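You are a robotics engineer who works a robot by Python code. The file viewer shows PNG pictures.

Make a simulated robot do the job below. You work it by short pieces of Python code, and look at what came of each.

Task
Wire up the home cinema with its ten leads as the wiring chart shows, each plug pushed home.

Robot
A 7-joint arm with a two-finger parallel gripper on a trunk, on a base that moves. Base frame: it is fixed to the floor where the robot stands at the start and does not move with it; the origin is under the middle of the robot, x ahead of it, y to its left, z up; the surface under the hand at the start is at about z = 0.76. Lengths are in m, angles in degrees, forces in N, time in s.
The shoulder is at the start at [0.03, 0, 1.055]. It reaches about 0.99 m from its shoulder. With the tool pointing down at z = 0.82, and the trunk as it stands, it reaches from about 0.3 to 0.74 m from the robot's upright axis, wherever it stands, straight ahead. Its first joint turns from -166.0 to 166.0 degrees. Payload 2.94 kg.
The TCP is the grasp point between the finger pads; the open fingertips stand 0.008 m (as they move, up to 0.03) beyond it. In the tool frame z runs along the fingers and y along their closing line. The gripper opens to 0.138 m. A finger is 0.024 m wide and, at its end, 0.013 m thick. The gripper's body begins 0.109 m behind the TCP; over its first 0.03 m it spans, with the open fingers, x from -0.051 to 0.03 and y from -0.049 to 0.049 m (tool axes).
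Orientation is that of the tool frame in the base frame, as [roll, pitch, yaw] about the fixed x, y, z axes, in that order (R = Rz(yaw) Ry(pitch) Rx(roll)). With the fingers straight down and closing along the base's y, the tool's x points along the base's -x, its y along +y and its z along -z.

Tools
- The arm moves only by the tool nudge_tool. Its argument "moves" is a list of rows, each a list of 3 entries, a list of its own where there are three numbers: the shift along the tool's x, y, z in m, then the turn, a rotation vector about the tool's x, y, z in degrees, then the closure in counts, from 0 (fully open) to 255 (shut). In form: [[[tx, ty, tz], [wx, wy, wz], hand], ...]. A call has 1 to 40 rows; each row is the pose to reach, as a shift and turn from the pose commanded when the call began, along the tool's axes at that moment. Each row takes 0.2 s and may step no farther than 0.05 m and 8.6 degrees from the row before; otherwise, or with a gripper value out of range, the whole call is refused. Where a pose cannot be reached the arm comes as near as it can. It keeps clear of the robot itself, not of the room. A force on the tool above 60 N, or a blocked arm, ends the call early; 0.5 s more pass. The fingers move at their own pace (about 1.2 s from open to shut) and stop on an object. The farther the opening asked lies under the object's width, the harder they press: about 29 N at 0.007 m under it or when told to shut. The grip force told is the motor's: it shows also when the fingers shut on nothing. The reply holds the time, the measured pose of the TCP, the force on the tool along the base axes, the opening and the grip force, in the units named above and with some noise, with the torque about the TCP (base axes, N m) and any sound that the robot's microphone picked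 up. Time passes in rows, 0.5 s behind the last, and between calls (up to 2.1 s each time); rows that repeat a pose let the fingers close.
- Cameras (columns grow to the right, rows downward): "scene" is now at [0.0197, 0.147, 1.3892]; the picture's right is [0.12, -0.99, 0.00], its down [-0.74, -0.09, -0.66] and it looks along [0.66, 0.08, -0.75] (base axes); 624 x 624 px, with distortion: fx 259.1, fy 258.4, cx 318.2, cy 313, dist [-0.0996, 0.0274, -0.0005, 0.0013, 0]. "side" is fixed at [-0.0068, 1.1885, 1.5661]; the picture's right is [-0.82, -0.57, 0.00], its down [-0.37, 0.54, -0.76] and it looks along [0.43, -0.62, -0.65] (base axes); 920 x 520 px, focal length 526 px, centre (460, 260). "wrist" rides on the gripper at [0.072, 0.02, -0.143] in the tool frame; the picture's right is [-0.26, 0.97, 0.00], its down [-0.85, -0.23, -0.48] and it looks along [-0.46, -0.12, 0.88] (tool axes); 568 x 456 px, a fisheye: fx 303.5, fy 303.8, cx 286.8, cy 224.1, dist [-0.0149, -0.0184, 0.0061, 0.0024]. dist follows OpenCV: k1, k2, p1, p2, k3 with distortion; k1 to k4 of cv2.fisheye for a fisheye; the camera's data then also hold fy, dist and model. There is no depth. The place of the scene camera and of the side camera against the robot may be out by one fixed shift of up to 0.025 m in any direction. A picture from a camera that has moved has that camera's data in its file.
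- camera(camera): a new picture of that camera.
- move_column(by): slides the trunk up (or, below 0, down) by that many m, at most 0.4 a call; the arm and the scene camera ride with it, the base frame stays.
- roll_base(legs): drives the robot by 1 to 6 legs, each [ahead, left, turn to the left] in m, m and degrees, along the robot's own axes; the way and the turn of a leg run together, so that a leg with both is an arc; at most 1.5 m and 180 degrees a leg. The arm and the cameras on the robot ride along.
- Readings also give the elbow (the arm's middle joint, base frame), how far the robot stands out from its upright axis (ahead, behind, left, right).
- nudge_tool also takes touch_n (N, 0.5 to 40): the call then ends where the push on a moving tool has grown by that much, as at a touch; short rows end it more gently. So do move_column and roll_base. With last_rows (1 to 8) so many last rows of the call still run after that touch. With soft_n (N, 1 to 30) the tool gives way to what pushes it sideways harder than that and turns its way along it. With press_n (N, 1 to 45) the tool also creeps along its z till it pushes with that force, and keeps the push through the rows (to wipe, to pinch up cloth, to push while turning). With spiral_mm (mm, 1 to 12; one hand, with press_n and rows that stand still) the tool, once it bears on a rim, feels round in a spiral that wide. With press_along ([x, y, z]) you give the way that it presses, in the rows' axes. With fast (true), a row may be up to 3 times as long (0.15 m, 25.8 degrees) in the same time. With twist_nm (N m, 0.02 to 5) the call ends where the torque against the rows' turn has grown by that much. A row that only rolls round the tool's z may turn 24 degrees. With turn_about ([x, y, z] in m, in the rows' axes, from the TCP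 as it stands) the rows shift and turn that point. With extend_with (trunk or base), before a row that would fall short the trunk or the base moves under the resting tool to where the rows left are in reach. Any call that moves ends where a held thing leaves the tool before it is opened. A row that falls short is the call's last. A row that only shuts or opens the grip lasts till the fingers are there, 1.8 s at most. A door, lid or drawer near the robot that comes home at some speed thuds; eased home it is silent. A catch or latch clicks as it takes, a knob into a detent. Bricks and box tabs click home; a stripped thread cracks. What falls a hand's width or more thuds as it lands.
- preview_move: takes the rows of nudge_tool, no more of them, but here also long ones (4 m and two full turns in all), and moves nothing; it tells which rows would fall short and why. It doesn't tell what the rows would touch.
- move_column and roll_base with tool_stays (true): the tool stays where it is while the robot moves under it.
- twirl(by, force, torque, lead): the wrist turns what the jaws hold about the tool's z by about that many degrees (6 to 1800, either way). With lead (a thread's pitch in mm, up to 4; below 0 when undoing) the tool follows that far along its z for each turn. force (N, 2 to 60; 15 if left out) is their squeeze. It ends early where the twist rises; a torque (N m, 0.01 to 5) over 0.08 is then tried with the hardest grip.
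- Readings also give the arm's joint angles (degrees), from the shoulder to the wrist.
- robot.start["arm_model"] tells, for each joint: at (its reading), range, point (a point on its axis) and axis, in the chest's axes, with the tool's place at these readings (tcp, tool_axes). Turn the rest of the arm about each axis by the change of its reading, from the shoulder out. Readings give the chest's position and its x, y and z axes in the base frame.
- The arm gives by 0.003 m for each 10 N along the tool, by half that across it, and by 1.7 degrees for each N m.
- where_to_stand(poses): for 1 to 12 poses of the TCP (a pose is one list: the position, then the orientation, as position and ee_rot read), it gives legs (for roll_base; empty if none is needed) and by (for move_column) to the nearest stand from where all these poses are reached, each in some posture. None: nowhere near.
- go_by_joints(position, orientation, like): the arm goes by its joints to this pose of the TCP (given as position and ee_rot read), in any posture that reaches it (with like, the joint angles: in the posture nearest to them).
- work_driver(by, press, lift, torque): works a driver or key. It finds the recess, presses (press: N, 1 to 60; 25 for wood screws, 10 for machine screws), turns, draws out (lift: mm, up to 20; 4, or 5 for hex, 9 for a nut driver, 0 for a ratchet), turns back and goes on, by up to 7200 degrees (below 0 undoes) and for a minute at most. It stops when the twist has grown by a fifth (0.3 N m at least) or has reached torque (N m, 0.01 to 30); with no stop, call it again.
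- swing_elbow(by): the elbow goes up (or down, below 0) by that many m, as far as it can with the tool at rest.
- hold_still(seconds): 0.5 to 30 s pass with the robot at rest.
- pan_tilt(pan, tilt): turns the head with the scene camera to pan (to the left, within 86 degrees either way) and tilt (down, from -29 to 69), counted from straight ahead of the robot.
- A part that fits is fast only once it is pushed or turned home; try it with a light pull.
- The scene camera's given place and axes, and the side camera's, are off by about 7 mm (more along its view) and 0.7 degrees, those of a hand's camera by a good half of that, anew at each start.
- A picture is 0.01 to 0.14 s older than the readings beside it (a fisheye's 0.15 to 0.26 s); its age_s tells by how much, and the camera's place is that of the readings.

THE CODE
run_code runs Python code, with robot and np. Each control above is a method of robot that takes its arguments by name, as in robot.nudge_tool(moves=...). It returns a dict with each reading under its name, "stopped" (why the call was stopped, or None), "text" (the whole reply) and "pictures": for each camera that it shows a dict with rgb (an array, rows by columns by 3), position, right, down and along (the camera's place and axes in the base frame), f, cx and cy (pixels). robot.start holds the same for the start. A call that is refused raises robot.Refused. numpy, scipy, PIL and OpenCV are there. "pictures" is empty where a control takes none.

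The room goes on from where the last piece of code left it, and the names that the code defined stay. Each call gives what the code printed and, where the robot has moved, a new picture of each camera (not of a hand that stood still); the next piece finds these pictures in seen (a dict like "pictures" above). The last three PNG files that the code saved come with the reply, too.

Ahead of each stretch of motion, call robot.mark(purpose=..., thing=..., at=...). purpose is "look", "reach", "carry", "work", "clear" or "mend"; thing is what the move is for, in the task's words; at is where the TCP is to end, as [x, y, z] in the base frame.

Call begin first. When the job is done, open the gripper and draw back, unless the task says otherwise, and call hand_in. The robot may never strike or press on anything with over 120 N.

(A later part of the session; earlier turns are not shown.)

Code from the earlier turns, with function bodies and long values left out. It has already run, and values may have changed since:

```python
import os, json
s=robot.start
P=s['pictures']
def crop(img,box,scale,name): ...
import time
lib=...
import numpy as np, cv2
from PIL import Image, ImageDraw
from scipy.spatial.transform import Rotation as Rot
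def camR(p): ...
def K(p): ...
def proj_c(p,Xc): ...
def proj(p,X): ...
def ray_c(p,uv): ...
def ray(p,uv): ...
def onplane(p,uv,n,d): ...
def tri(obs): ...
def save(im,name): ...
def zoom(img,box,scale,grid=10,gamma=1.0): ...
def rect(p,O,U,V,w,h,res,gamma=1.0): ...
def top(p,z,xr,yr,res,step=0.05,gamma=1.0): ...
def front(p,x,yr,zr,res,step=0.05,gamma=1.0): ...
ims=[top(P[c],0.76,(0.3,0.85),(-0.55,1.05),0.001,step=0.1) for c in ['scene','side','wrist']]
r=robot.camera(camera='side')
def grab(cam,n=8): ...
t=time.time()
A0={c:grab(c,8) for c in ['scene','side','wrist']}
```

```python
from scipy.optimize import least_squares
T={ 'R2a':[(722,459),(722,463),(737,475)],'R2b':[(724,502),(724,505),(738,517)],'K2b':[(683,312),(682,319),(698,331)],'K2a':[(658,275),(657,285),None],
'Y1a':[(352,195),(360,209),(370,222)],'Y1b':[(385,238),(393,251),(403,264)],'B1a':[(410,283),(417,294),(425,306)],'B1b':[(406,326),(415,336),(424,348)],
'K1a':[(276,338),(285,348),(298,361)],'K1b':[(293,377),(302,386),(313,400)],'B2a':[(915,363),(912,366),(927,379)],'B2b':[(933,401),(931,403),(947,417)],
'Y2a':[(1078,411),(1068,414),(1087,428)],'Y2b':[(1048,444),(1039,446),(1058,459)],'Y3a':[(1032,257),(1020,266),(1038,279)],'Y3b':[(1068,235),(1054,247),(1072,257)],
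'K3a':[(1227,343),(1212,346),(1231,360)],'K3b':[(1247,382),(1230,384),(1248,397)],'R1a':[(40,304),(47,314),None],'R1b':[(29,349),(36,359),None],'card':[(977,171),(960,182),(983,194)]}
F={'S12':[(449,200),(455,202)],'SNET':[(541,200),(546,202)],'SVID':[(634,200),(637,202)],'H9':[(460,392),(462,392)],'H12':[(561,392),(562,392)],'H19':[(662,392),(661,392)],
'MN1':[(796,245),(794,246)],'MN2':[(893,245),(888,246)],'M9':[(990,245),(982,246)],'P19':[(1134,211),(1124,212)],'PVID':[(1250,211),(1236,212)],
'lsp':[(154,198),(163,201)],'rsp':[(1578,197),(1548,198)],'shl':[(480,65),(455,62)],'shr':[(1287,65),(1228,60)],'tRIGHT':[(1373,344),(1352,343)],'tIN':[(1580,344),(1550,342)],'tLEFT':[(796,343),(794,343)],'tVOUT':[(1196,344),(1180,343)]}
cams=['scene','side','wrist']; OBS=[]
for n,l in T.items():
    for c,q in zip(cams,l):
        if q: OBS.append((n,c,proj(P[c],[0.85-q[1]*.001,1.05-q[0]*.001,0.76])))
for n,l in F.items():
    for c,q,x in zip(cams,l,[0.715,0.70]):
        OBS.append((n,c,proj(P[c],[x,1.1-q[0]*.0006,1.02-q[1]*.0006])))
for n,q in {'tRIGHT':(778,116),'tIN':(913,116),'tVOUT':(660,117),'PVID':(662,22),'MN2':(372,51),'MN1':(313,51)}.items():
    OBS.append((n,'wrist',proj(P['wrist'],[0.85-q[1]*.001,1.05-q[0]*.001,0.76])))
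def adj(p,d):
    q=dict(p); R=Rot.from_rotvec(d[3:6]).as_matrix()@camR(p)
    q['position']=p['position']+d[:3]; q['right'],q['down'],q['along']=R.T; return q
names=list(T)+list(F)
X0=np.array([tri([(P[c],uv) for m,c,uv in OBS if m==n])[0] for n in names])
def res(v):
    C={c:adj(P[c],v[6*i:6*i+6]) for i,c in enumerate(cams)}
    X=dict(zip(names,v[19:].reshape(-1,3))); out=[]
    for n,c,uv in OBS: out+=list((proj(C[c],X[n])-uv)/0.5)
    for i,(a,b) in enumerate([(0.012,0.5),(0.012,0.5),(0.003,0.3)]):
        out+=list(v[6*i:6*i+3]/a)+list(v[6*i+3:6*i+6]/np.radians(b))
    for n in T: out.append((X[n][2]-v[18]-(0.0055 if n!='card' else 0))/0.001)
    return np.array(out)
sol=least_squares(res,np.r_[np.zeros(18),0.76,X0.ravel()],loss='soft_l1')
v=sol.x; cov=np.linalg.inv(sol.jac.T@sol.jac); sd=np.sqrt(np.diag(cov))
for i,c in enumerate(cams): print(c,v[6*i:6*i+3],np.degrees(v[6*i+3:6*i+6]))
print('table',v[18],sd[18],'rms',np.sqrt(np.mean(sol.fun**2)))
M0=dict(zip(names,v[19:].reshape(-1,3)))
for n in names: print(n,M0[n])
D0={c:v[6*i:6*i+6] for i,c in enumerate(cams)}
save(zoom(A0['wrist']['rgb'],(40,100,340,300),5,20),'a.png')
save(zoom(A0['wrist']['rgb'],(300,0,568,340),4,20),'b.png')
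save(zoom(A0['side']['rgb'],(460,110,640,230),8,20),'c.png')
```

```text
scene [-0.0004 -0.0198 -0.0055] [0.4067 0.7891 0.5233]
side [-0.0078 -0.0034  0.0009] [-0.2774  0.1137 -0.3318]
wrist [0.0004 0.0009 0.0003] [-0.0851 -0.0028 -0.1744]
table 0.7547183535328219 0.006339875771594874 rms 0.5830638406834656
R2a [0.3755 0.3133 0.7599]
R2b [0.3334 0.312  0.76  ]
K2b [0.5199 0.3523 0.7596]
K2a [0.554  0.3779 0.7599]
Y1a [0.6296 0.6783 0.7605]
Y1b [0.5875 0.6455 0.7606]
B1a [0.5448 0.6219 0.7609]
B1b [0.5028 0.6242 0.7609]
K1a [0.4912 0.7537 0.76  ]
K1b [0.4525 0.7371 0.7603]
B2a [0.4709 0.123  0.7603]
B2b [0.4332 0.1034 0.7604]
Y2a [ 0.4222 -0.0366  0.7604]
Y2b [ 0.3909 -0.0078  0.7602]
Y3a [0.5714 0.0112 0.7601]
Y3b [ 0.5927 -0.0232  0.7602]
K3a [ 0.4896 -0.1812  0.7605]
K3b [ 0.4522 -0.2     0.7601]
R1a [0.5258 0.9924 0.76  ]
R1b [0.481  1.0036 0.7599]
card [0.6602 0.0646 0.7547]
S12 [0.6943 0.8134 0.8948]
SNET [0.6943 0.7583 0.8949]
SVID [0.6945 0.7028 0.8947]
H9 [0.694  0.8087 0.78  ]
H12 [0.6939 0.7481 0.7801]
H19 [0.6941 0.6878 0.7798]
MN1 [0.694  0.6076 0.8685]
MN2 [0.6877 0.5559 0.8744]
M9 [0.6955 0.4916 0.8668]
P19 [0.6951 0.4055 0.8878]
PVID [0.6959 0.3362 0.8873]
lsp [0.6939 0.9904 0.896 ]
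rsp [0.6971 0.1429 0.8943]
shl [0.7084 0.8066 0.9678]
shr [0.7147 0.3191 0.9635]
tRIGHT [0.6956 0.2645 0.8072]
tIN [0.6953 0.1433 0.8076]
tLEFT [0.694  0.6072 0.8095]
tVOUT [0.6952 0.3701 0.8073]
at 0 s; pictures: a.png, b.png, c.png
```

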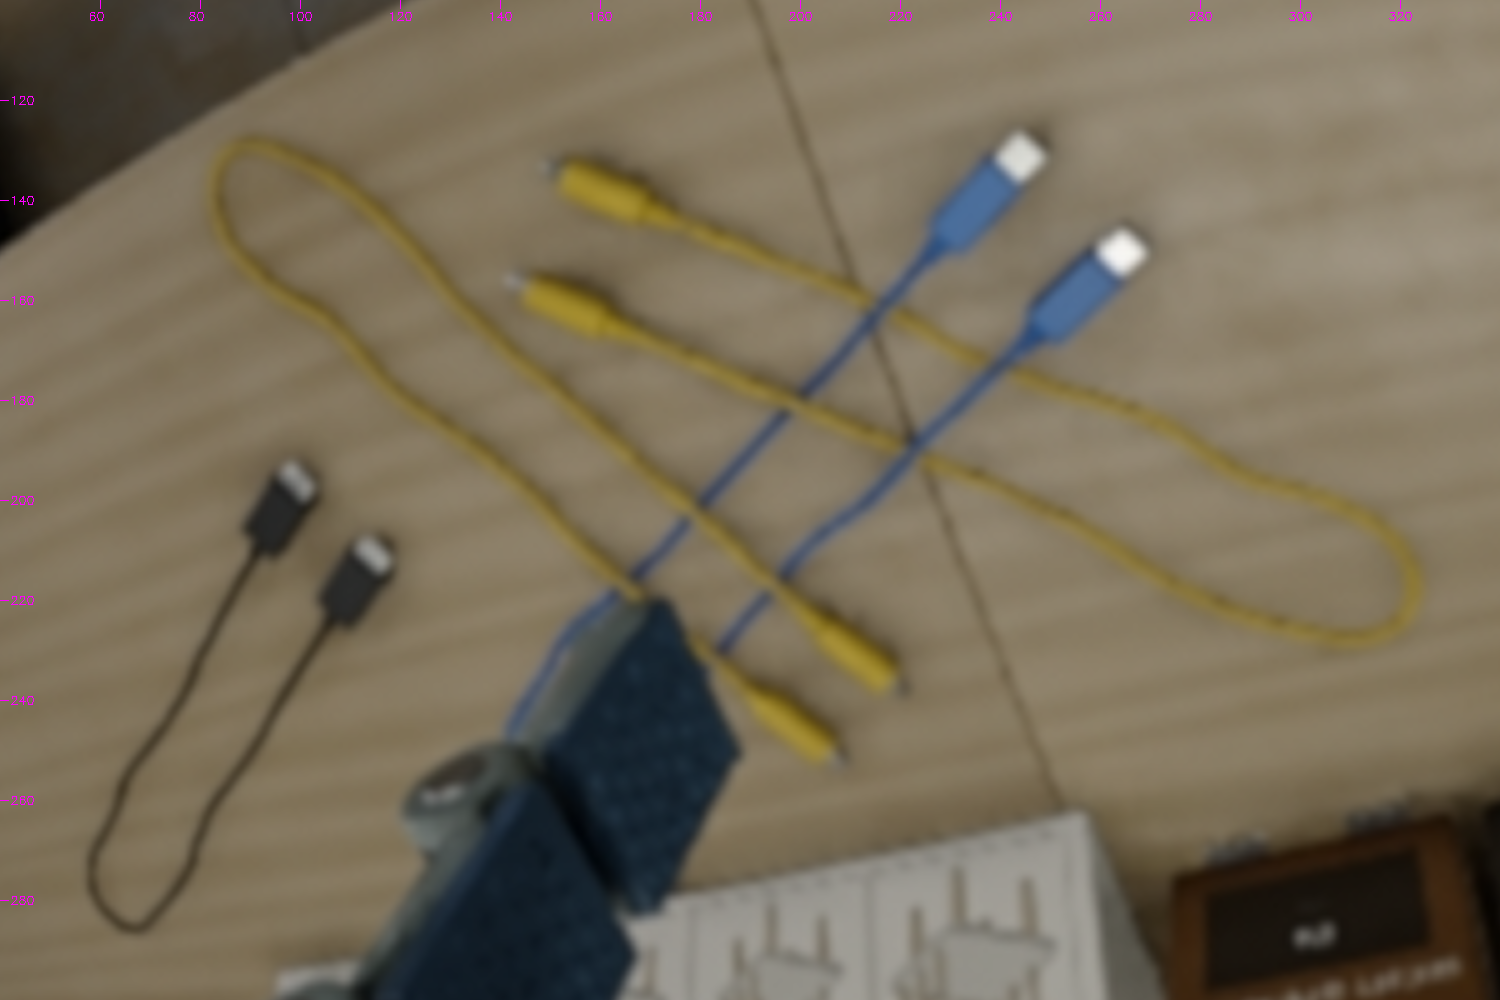

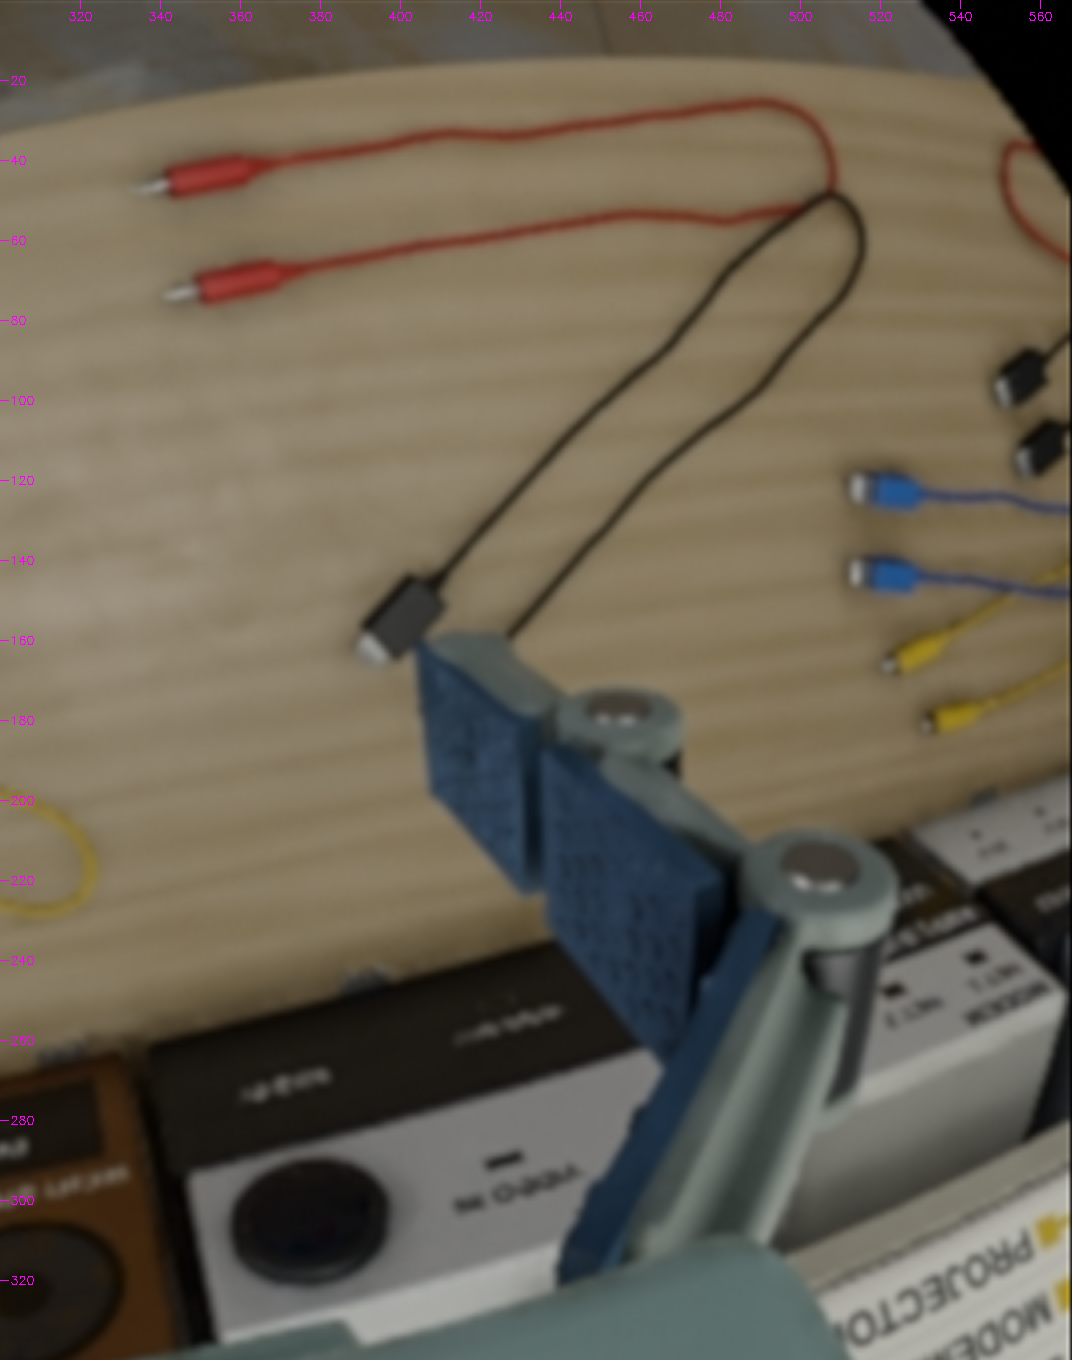

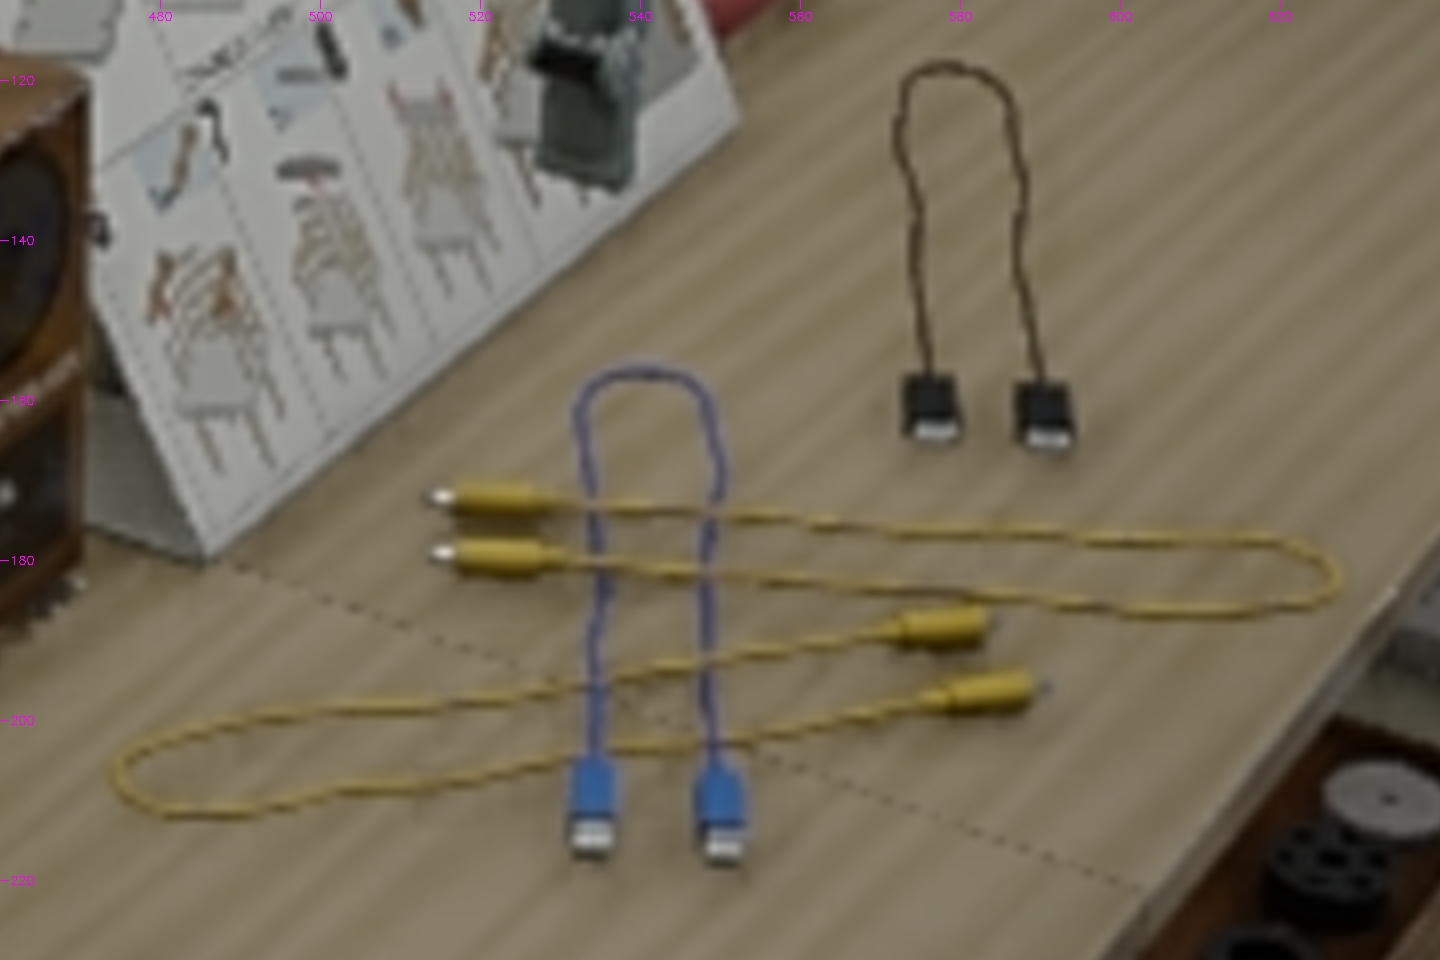

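```python
lib2='''
def Rof(e): return Rot.from_euler('xyz',e,degrees=True).as_matrix()
def eul(R): return Rot.from_matrix(R).as_euler('xyz',degrees=True)
def Rz(a): return Rot.from_euler('z',a,degrees=True).as_matrix()
def Ry(a): return Rot.from_euler('y',a,degrees=True).as_matrix()
def Rx(a): return Rot.from_euler('x',a,degrees=True).as_matrix()
RDOWN=np.diag([-1.,1,-1])
def Rtool(head,tilt): return Rz(head)@Ry(-tilt)@RDOWN
AM=robot.start['arm_model']
JR=np.array(AM['range'])
def fk(q,full=False):
    R=np.eye(3); t=np.zeros(3); pts=[]; axs=[]
    for i in range(7):
        a=np.array(AM['axis'][i]); a=a/np.linalg.norm(a); p=np.array(AM['point'][i])
        pts.append(R@p+t); axs.append(R@a)
        Ri=Rot.from_rotvec(a*np.radians(q[i]-AM['at'][i])).as_matrix()
        t=t+R@(p-Ri@p); R=R@Ri
    P_=R@np.array(AM['tcp'])+t; R_=R@np.array(AM['tool_axes']).T
    return (P_,R_,np.array(pts),np.array(axs)) if full else (P_,R_)
def ik(p,R,q0,chest,head=0.,n=100):
    p=Rz(-head)@(np.array(p)-chest); R=Rz(-head)@R; q=np.array(q0,float)
    for it in range(n):
        P_,R_,pts,axs=fk(q,True)
        e=np.r_[p-P_,0.3*Rot.from_matrix(R@R_.T).as_rotvec()]
        if np.linalg.norm(e)<1e-4: break
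        J=np.vstack([np.cross(axs,P_-pts).T,0.3*axs.T])
        dq=np.degrees(J.T@np.linalg.solve(J@J.T+1e-4*np.eye(6),e)); m=np.abs(dq).max()
        q=np.clip(q+dq*min(1,10/m),JR[:,0],JR[:,1])
    return q,np.linalg.norm(e)
'''
open('lib2.py','w').write(lib2); exec(lib2)
print(Rtool(0,30), eul(Rtool(0,30)))
p0=np.array(s['position']); R0=Rof(s['ee_rot'])
w=P['wrist']
tc=R0.T@(w['position']-p0); Rc=R0.T@camR(w)
print(tc,Rc.T)
camT=dict(w); camT['position']=tc; camT['right'],camT['down'],camT['along']=Rc.T
for X in [(0.012,0.069,0.008),(-0.012,0.069,0.008),(0.012,-0.069,0.008),(-0.012,-0.069,0.008),(0,0,0.03)]:
    print(X,proj(camT,X))
for uv,y in [((404,160),0.069),((407,198),0.069),((431,178.5),0.069),((431,223),0.069),((173,219.5),-0.069),((188,250),-0.069),((149,250),-0.069),((167,284),-0.069)]:
    print(uv,onplane(camT,uv,[0,1,0],y))
im=A0['wrist']['rgb']
save(np.hstack([zoom(im,(80,200,200,330),6,10,0.6),zoom(im,(390,140,510,270),6,10,0.6)]),'a.png')
save(zoom(A0['scene']['rgb'],(250,130,380,280),8,10,0.8),'b.png')
save(zoom(A0['side']['rgb'],(510,0,620,140),8,10,0.7),'c.png')
```

```text
[[-0.866  0.     0.5  ]
 [ 0.     1.     0.   ]
 [-0.5    0.    -0.866]] [180.  30. 180.]
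[ 0.0723  0.0198 -0.1433] [[-0.2606  0.9654 -0.0015]
 [-0.8492 -0.2299 -0.4754]
 [-0.4594 -0.1226  0.8797]]
(0.012, 0.069, 0.008) [402.3327 165.3397]
(-0.012, 0.069, 0.008) [406.4003 203.9823]
(0.012, -0.069, 0.008) [169.3059 223.6173]
(-0.012, -0.069, 0.008) [185.2033 256.0477]
(0, 0, 0.03) [285.9939 197.6447]
(404, 160) [0.0164 0.069  0.0039]
(407, 198) [-0.0071  0.069   0.0059]
(431, 178.5) [ 0.0188  0.069  -0.0308]
(431, 223) [-0.0047  0.069  -0.0284]
(173, 219.5) [ 0.0114 -0.069   0.0143]
(188, 250) [-0.0119 -0.069   0.0148]
(149, 250) [ 0.0135 -0.069  -0.0232]
(167, 284) [-0.0085 -0.069  -0.0242]
at 0 s; pictures: a.png, b.png, c.png
```

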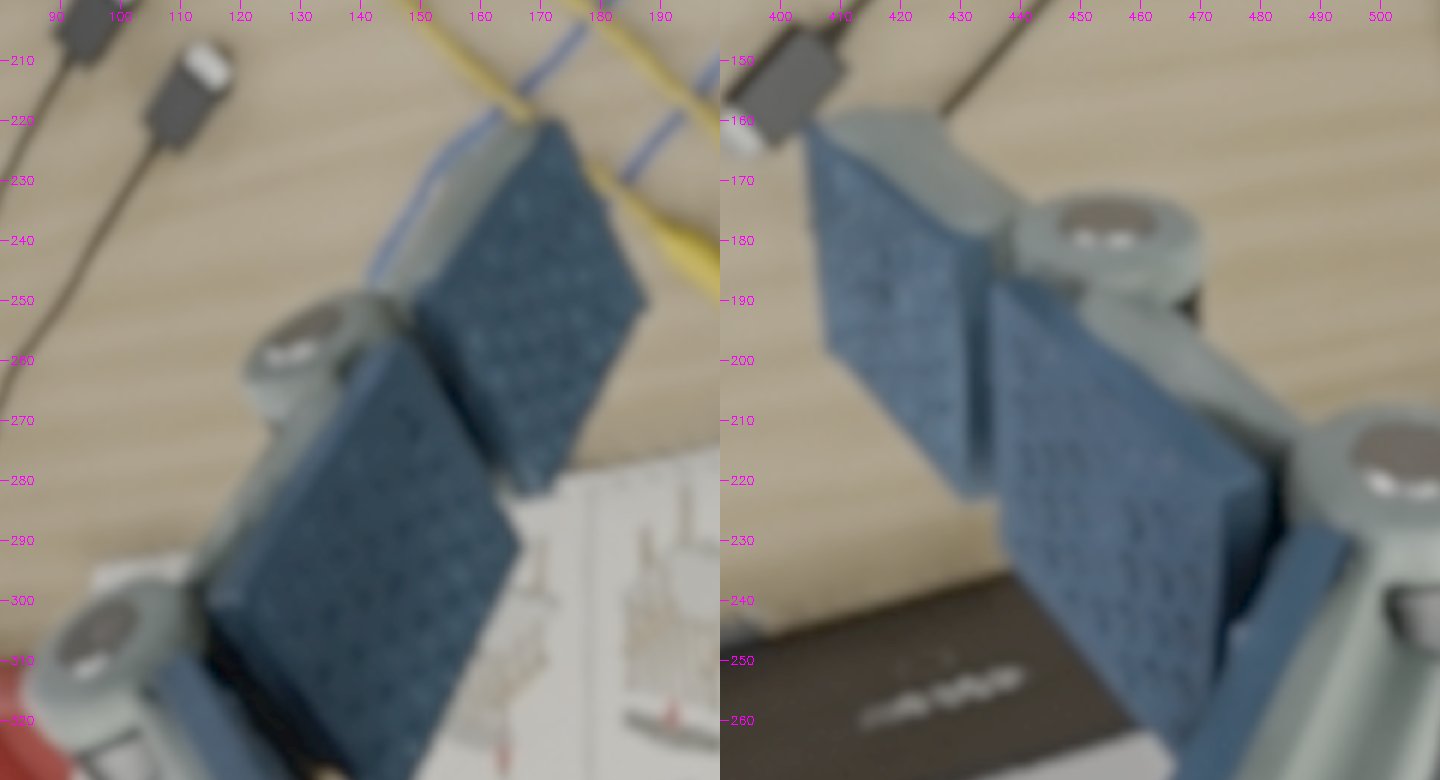

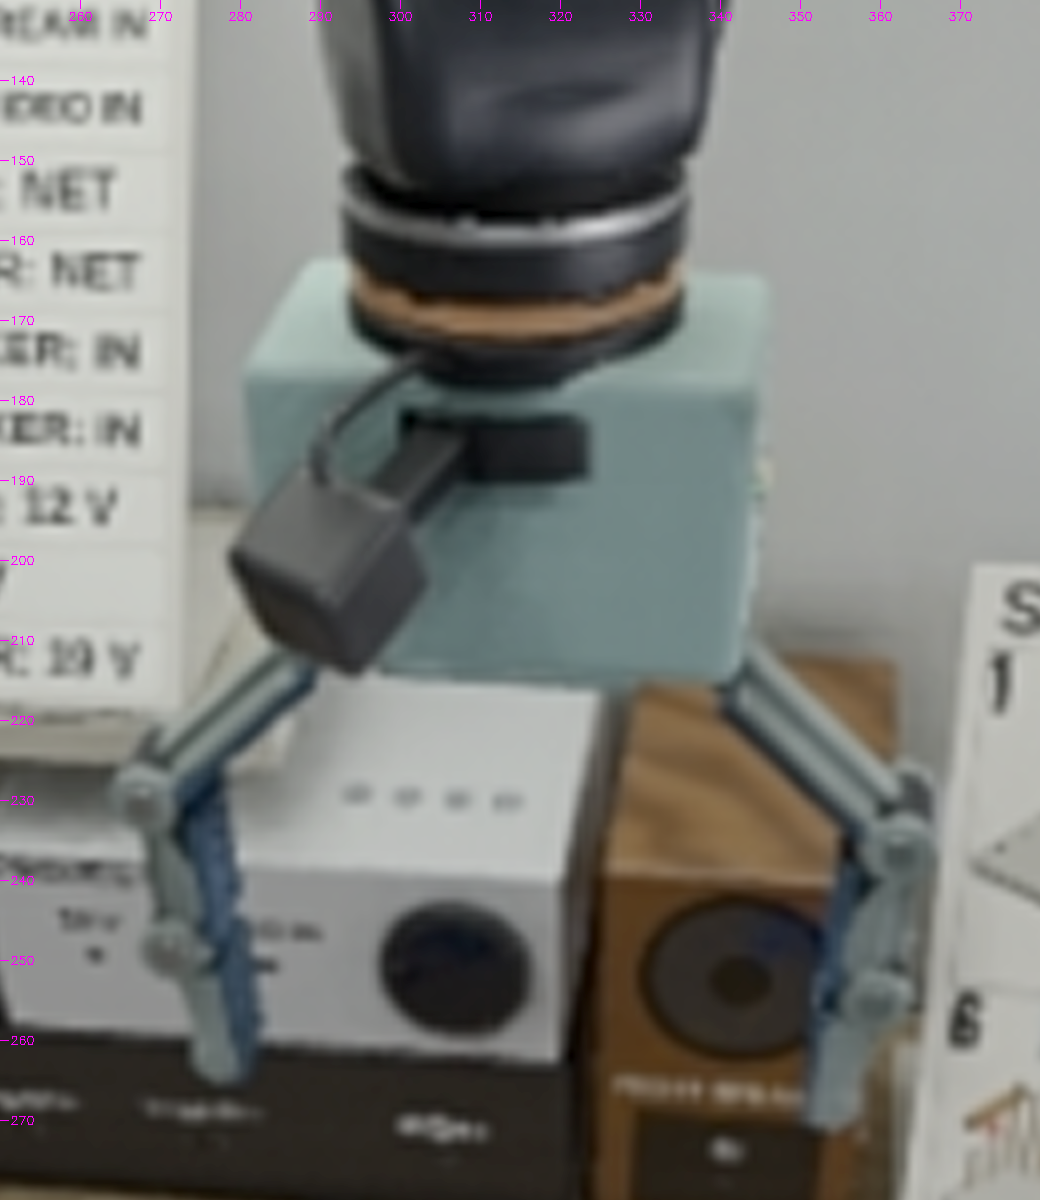

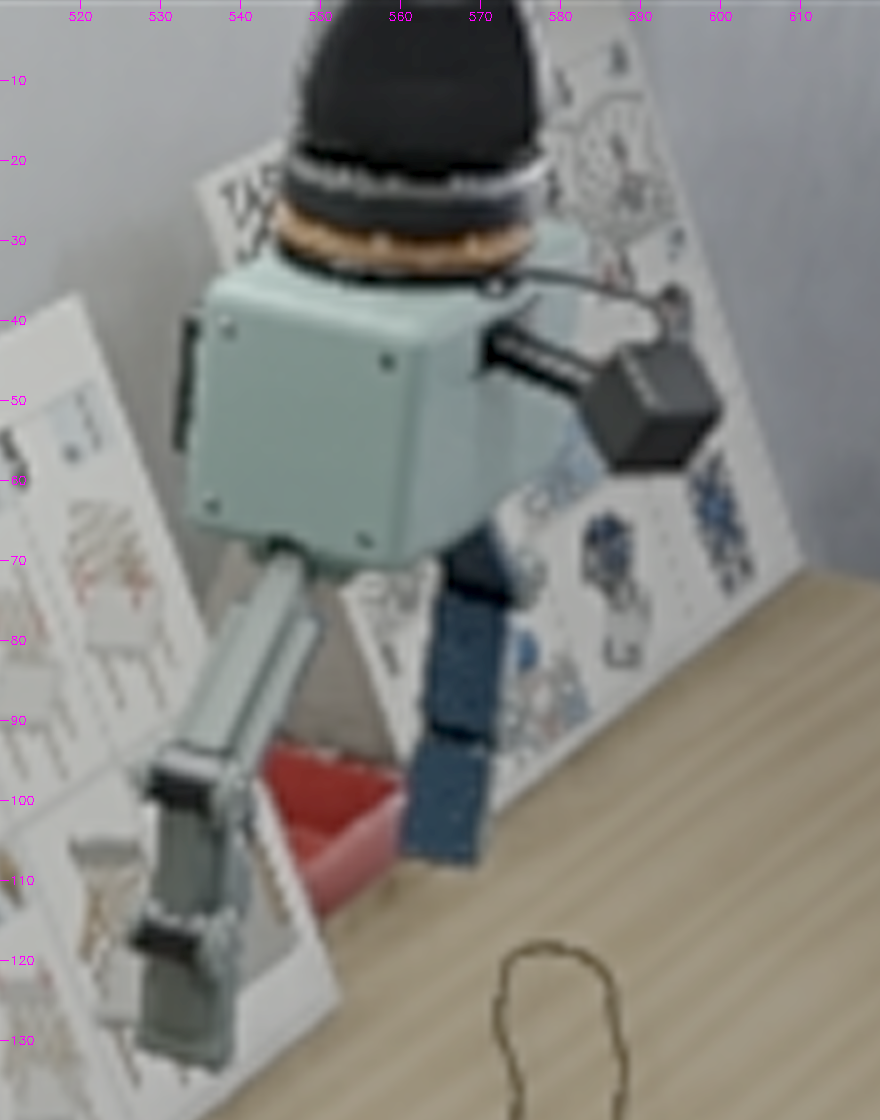

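```python
CT=np.array([0.012,0,0.030])
def pose_at(c,head,tilt=35):
    R=Rtool(head,tilt); return np.array(c)-R@CT,R
q0=s['joint angles']
def chain(poses,chest,q):
    out=[]
    P_,R_=fk(q); P_=P_+chest
    for nm,(p,R) in poses:
        rv=Rot.from_matrix(R_.T@R).as_rotvec()
        for a in np.linspace(0,1,20)[1:]:
            q,e=ik(P_+(p-P_)*a,R_@Rot.from_rotvec(rv*a).as_matrix(),q,chest)
        P_,R_=p,R
        print(nm,np.round(q),round(e,4))
    return q
for dz in [0,-0.15,-0.22]:
    print('dz',dz)
    ch=np.array([-0.03,0.65,1.0555+dz])
    chain([('Y1b',pose_at([0.5875,0.655,0.757],-80)),('H12',pose_at([0.672,0.748,0.776],0)),('Y1a',pose_at([0.63,0.688,0.757],-90)),('S12',pose_at([0.672,0.813,0.89],0)),
      ('B1a',pose_at([0.545,0.63,0.757],-100)),('DNET',pose_at([0.672,0.77,0.83],0)),('B1b',pose_at([0.50,0.63,0.757],-100)),('MN2',pose_at([0.672,0.55,0.86],0)),
      ('R1a',pose_at([0.52,0.985,0.757],52)),('LS',pose_at([0.672,0.99,0.786],0)),('R1b',pose_at([0.48,1.0,0.757],52)),('AL',pose_at([0.672,0.607,0.786],0))],ch,q0)
C0={c:adj(A0[c],D0[c]) for c in cams}
for uv in [(0,470),(50,415),(92,360)]: print(onplane(C0['scene'],uv,[0,0,1],0))
for uv in [(38,350),(200,374),(363,395),(440,402)]: print(onplane(C0['scene'],uv,[0,0,1],0.755))
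print(robot.where_to_stand(poses=[list(p)+list(eul(R)) for p,R in [pose_at([0.63,0.688,0.757],-90),pose_at([0.672,0.99,0.786],0),pose_at([0.672,0.55,0.86],0)]])['text'])
```

```text
dz 0
Y1b [-29.  56. -19.  81. -24.  52. 113.] 0.0
H12 [-13.  45.  -3.  98. -57.   6.  67.] 0.0001
Y1a [-25.  68. -16.  54. -20.  71. 116.] 0.0
S12 [-12.  35.   8.  92. -39.  23.  49.] 0.0
B1a [-27.  57. -21.  79. -17.  61. 123.] 0.0
DNET [-10.  39.   5.  97. -48.  14.  56.] 0.0
B1b [-31.  53. -23.  90. -16.  55. 125.] 0.0
MN2 [ 34.  40.  32.  97. -43.  17.  24.] 0.0
R1a [ -9.  44.  22. 109. -53.  -3.  22.] 0.0
LS [-41.  56. -13.  73. -23.  25.  55.] 0.0
R1b [-23.  40.   8. 115. -51. -10.  29.] 0.0
AL [ 13.  43.  11. 100. -49.   4.  41.] 0.0
dz -0.15
Y1b [-26.  42. -15.  79. -28.  66. 107.] 0.0
H12 [ -1.  31.  13.  94. -32.  24.  37.] 0.0
Y1a [-24.  56. -15.  51. -22.  83. 109.] 0.0
S12 [-11.  26.  10.  81. -23.  41.  31.] 0.0
B1a [-25.  43. -18.  77. -21.  76. 118.] 0.0
DNET [ -5.  27.  12.  90. -26.  31.  32.] 0.0
B1b [-28.  37. -19.  88. -22.  71. 121.] 0.0
MN2 [26. 26. 20. 88. -5. 33. -7.] 0.0
R1a [  4.  30.  38. 107.  -9.  17. -19.] 0.0
LS [-41.  45. -13.  68. -16.  39.  44.] 0.0
R1b [ -0.  25.  36. 112.  -8.  14. -15.] 0.0
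AL [13. 29. 11. 96. -6. 21.  0.] 0.0
dz -0.22
Y1b [-25.  37. -13.  74. -28.  74. 103.] 0.0
H12 [ -1.  26.  13.  89. -23.  33.  27.] 0.0
Y1a [-23.  54. -14.  44. -23.  92. 105.] 0.0
S12 [-11.  25.  10.  71. -19.  52.  26.] 0.0
B1a [-24.  39. -17.  72. -22.  84. 115.] 0.0
DNET [ -6.  24.  11.  83. -19.  41.  25.] 0.0
B1b [-26.  32. -17.  84. -24.  80. 118.] 0.0
MN2 [ 19.  23.  11.  80.   2.  43. -11.] 0.0
R1a [  0.  22.  33. 102.   5.  27. -28.] 0.0
LS [-38.  41.  -8.  62. -18.  49.  42.] 0.0
R1b [ -3.  17.  32. 108.   7.  24. -26.] 0.0
AL [ 9. 24.  5. 90.  1. 31. -5.] 0.0
[-0.0132  1.7309 -0.    ]
[0.2534 1.7137 0.    ]
[0.618  1.7153 0.    ]
[0.2976 1.0572 0.755 ]
[0.2988 0.4955 0.755 ]
[0.2977 0.0542 0.755 ]
[ 0.2996 -0.1405  0.755 ]
legs: [[0.0, 0.75, 0.0]]
by: 0.0
at 0 s; pictures: scene, wrist, side
```

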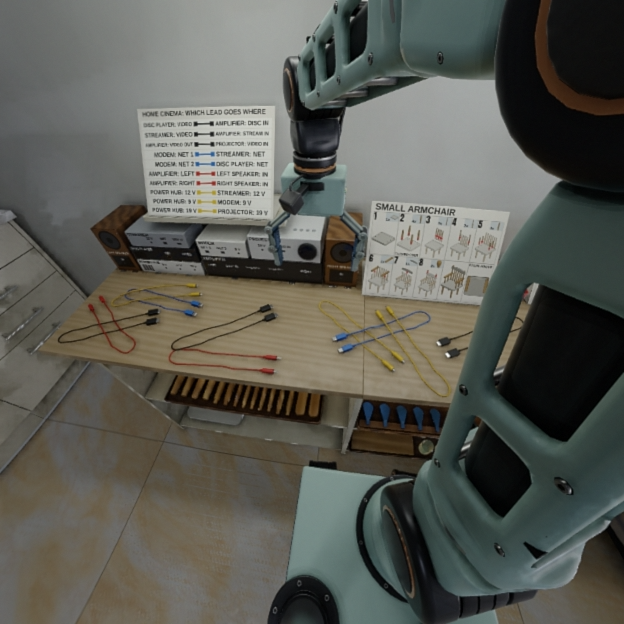

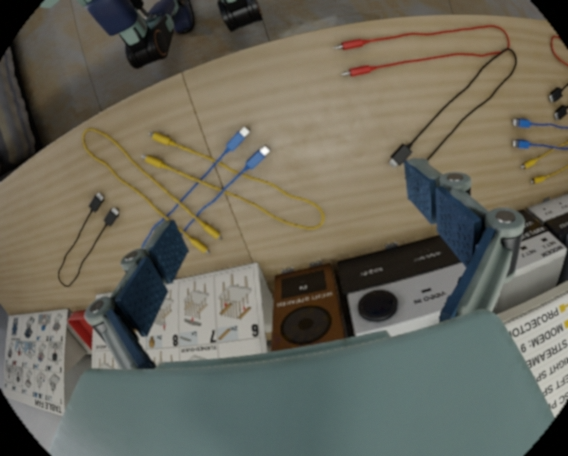

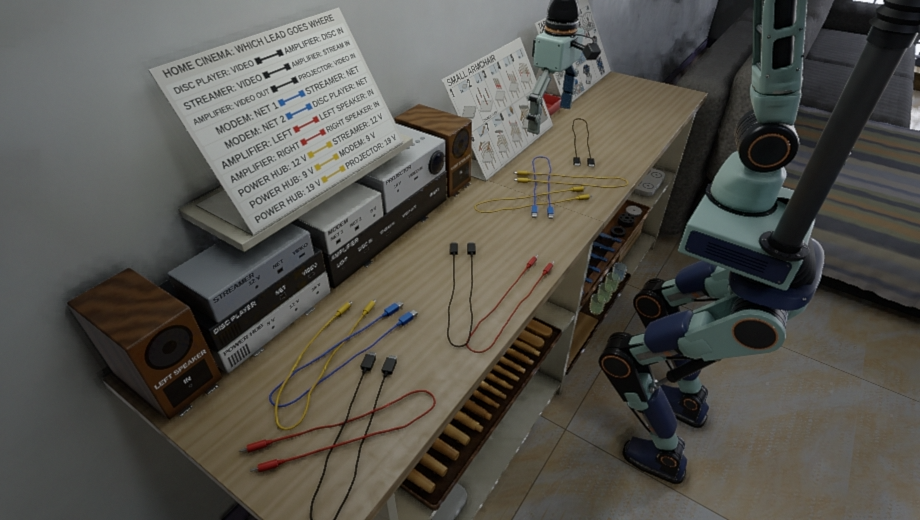

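```python
import pickle
LOG=[]; VIEWS=[]; ST={'r':s,'hand':0}
def note(r,show=True):
    ST['r']=r; LOG.append({k:v for k,v in r.items() if k!='pictures'})
    if show:
        print('t',r.get('clock'),'stop',r['stopped'],'pos',r['position'],'rot',r['ee_rot'],'F',r['force'],'T',r['torque'],'open',r['opening'],r['grip_force'],'q',r['joint angles'])
        known=('clock','position','ee_rot','force:','torque','opening','grip_force','joint angles','elbow','trunk travel','robot x','stands out','chest','head pan')
        for l in r['text'].split('\n'):
            if not l.startswith(known): print('   >',l)
    return r
def view(name,n=6):
    p=grab('wrist',n); p['name']=name; p['tcp']=np.array(ST['r']['position']); p['ee']=np.array(ST['r']['ee_rot']); p['opening']=ST['r']['opening']
    VIEWS.append(p); return p
w0=dict(A0['wrist']); w0.update(name='start',tcp=p0,ee=np.array(s['ee_rot']),opening=0.138); VIEWS.append(w0)
robot.mark(purpose='reach',thing='yellow lead in front of the power hub',at=[0.40,0.866,0.918])
r=note(robot.roll_base(legs=[[-0.035,0.68,0]])); print(r['robot x, y, heading'],r['stands out'],r['chest position'])
w1=view('stand1')
r=note(robot.move_column(by=-0.15)); print(r['text'])
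w2=view('stand1low')
```

```text
t 6.3 stop None pos [0.3924, 0.8793, 1.0676] rot [-180.0, 0.0, -179.6] F [0.0, 0.8, 0.8] T [-0.01, -0.01, 0.0] open 0.138 0.0 q [-17.8, 10.0, 8.2, 96.0, -1.5, 74.1, 26.3]
[-0.0368, 0.6932, 0.2] [0.481, 0.283, 0.283, 0.283] [-0.038, 0.69, 1.0555]
t 8.7 stop None pos [0.3919, 0.8786, 0.9203] rot [-180.0, 0.0, -179.6] F [-0.5, 1.1, -0.5] T [0.01, 0.03, 0.01] open 0.138 0.1 q [-18.0, 10.0, 8.0, 96.0, -1.4, 74.1, 26.2]
clock: 8.7
position: [0.3919, 0.8786, 0.9203]
ee_rot: [-180.0, 0.0, -179.6]
force: [-0.5, 1.1, -0.5]
torque: [0.01, 0.03, 0.01]
opening: 0.138
grip_force: 0.1
joint angles: [-18.0, 10.0, 8.0, 96.0, -1.4, 74.1, 26.2]
elbow: [0.0816, 0.7263, 1.2543]
trunk travel left (down, up): [-0.125, 0.329]
robot x, y, heading: [-0.0368, 0.693, 0.2]
stands out: [0.482, 0.283, 0.283, 0.283]
chest position: [-0.037, 0.6896, 0.9051]
chest axes: [[1.0, 0.0063, 0.0], [-0.0063, 1.0, 0.0], [0.0, 0.0, 1.0]]
head pan, tilt: [6.9, 48.4]
at 9 s; pictures: scene, wrist, side
```

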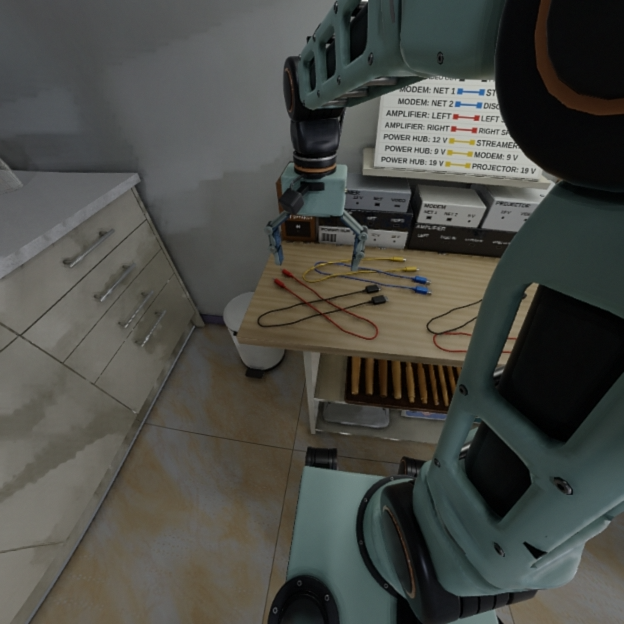

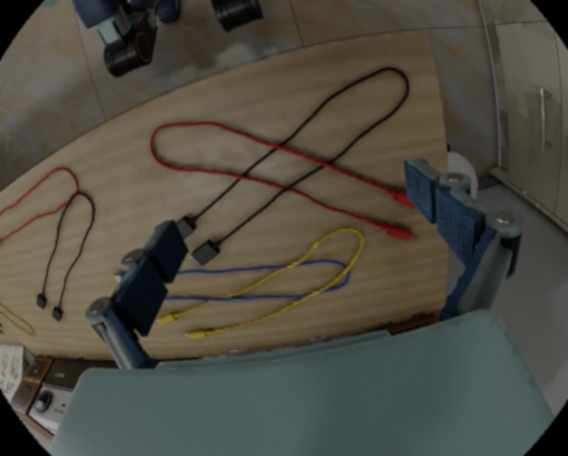

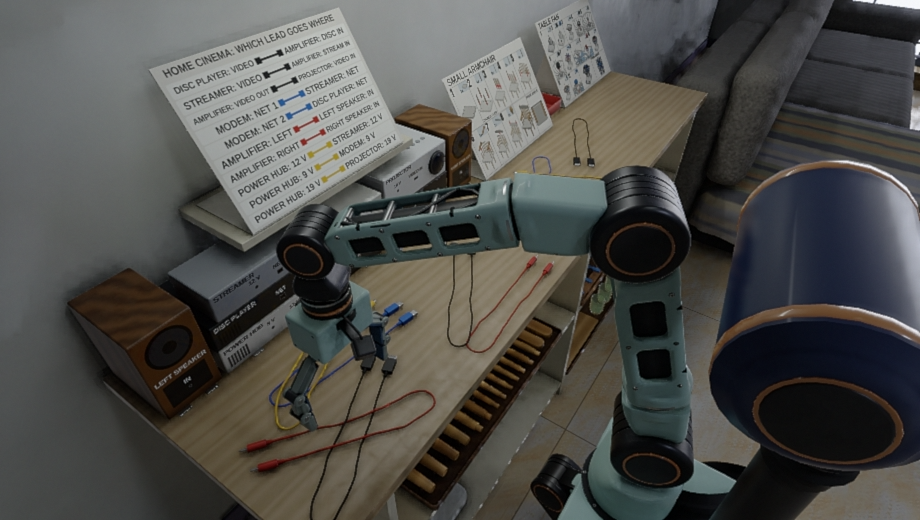

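```python
a=top(w1,0.758,(0.28,0.74),(0.45,1.1),0.0005,step=0.05,gamma=0.7); b=top(w2,0.758,(0.28,0.74),(0.45,1.1),0.0005,step=0.05,gamma=0.7)
save(a,'a.png');save(b,'b.png')
save(zoom(w1['rgb'],(100,130,460,350),4,20,0.7),'c.png')
```

```text
at 9 s; pictures: a.png, b.png, c.png
```

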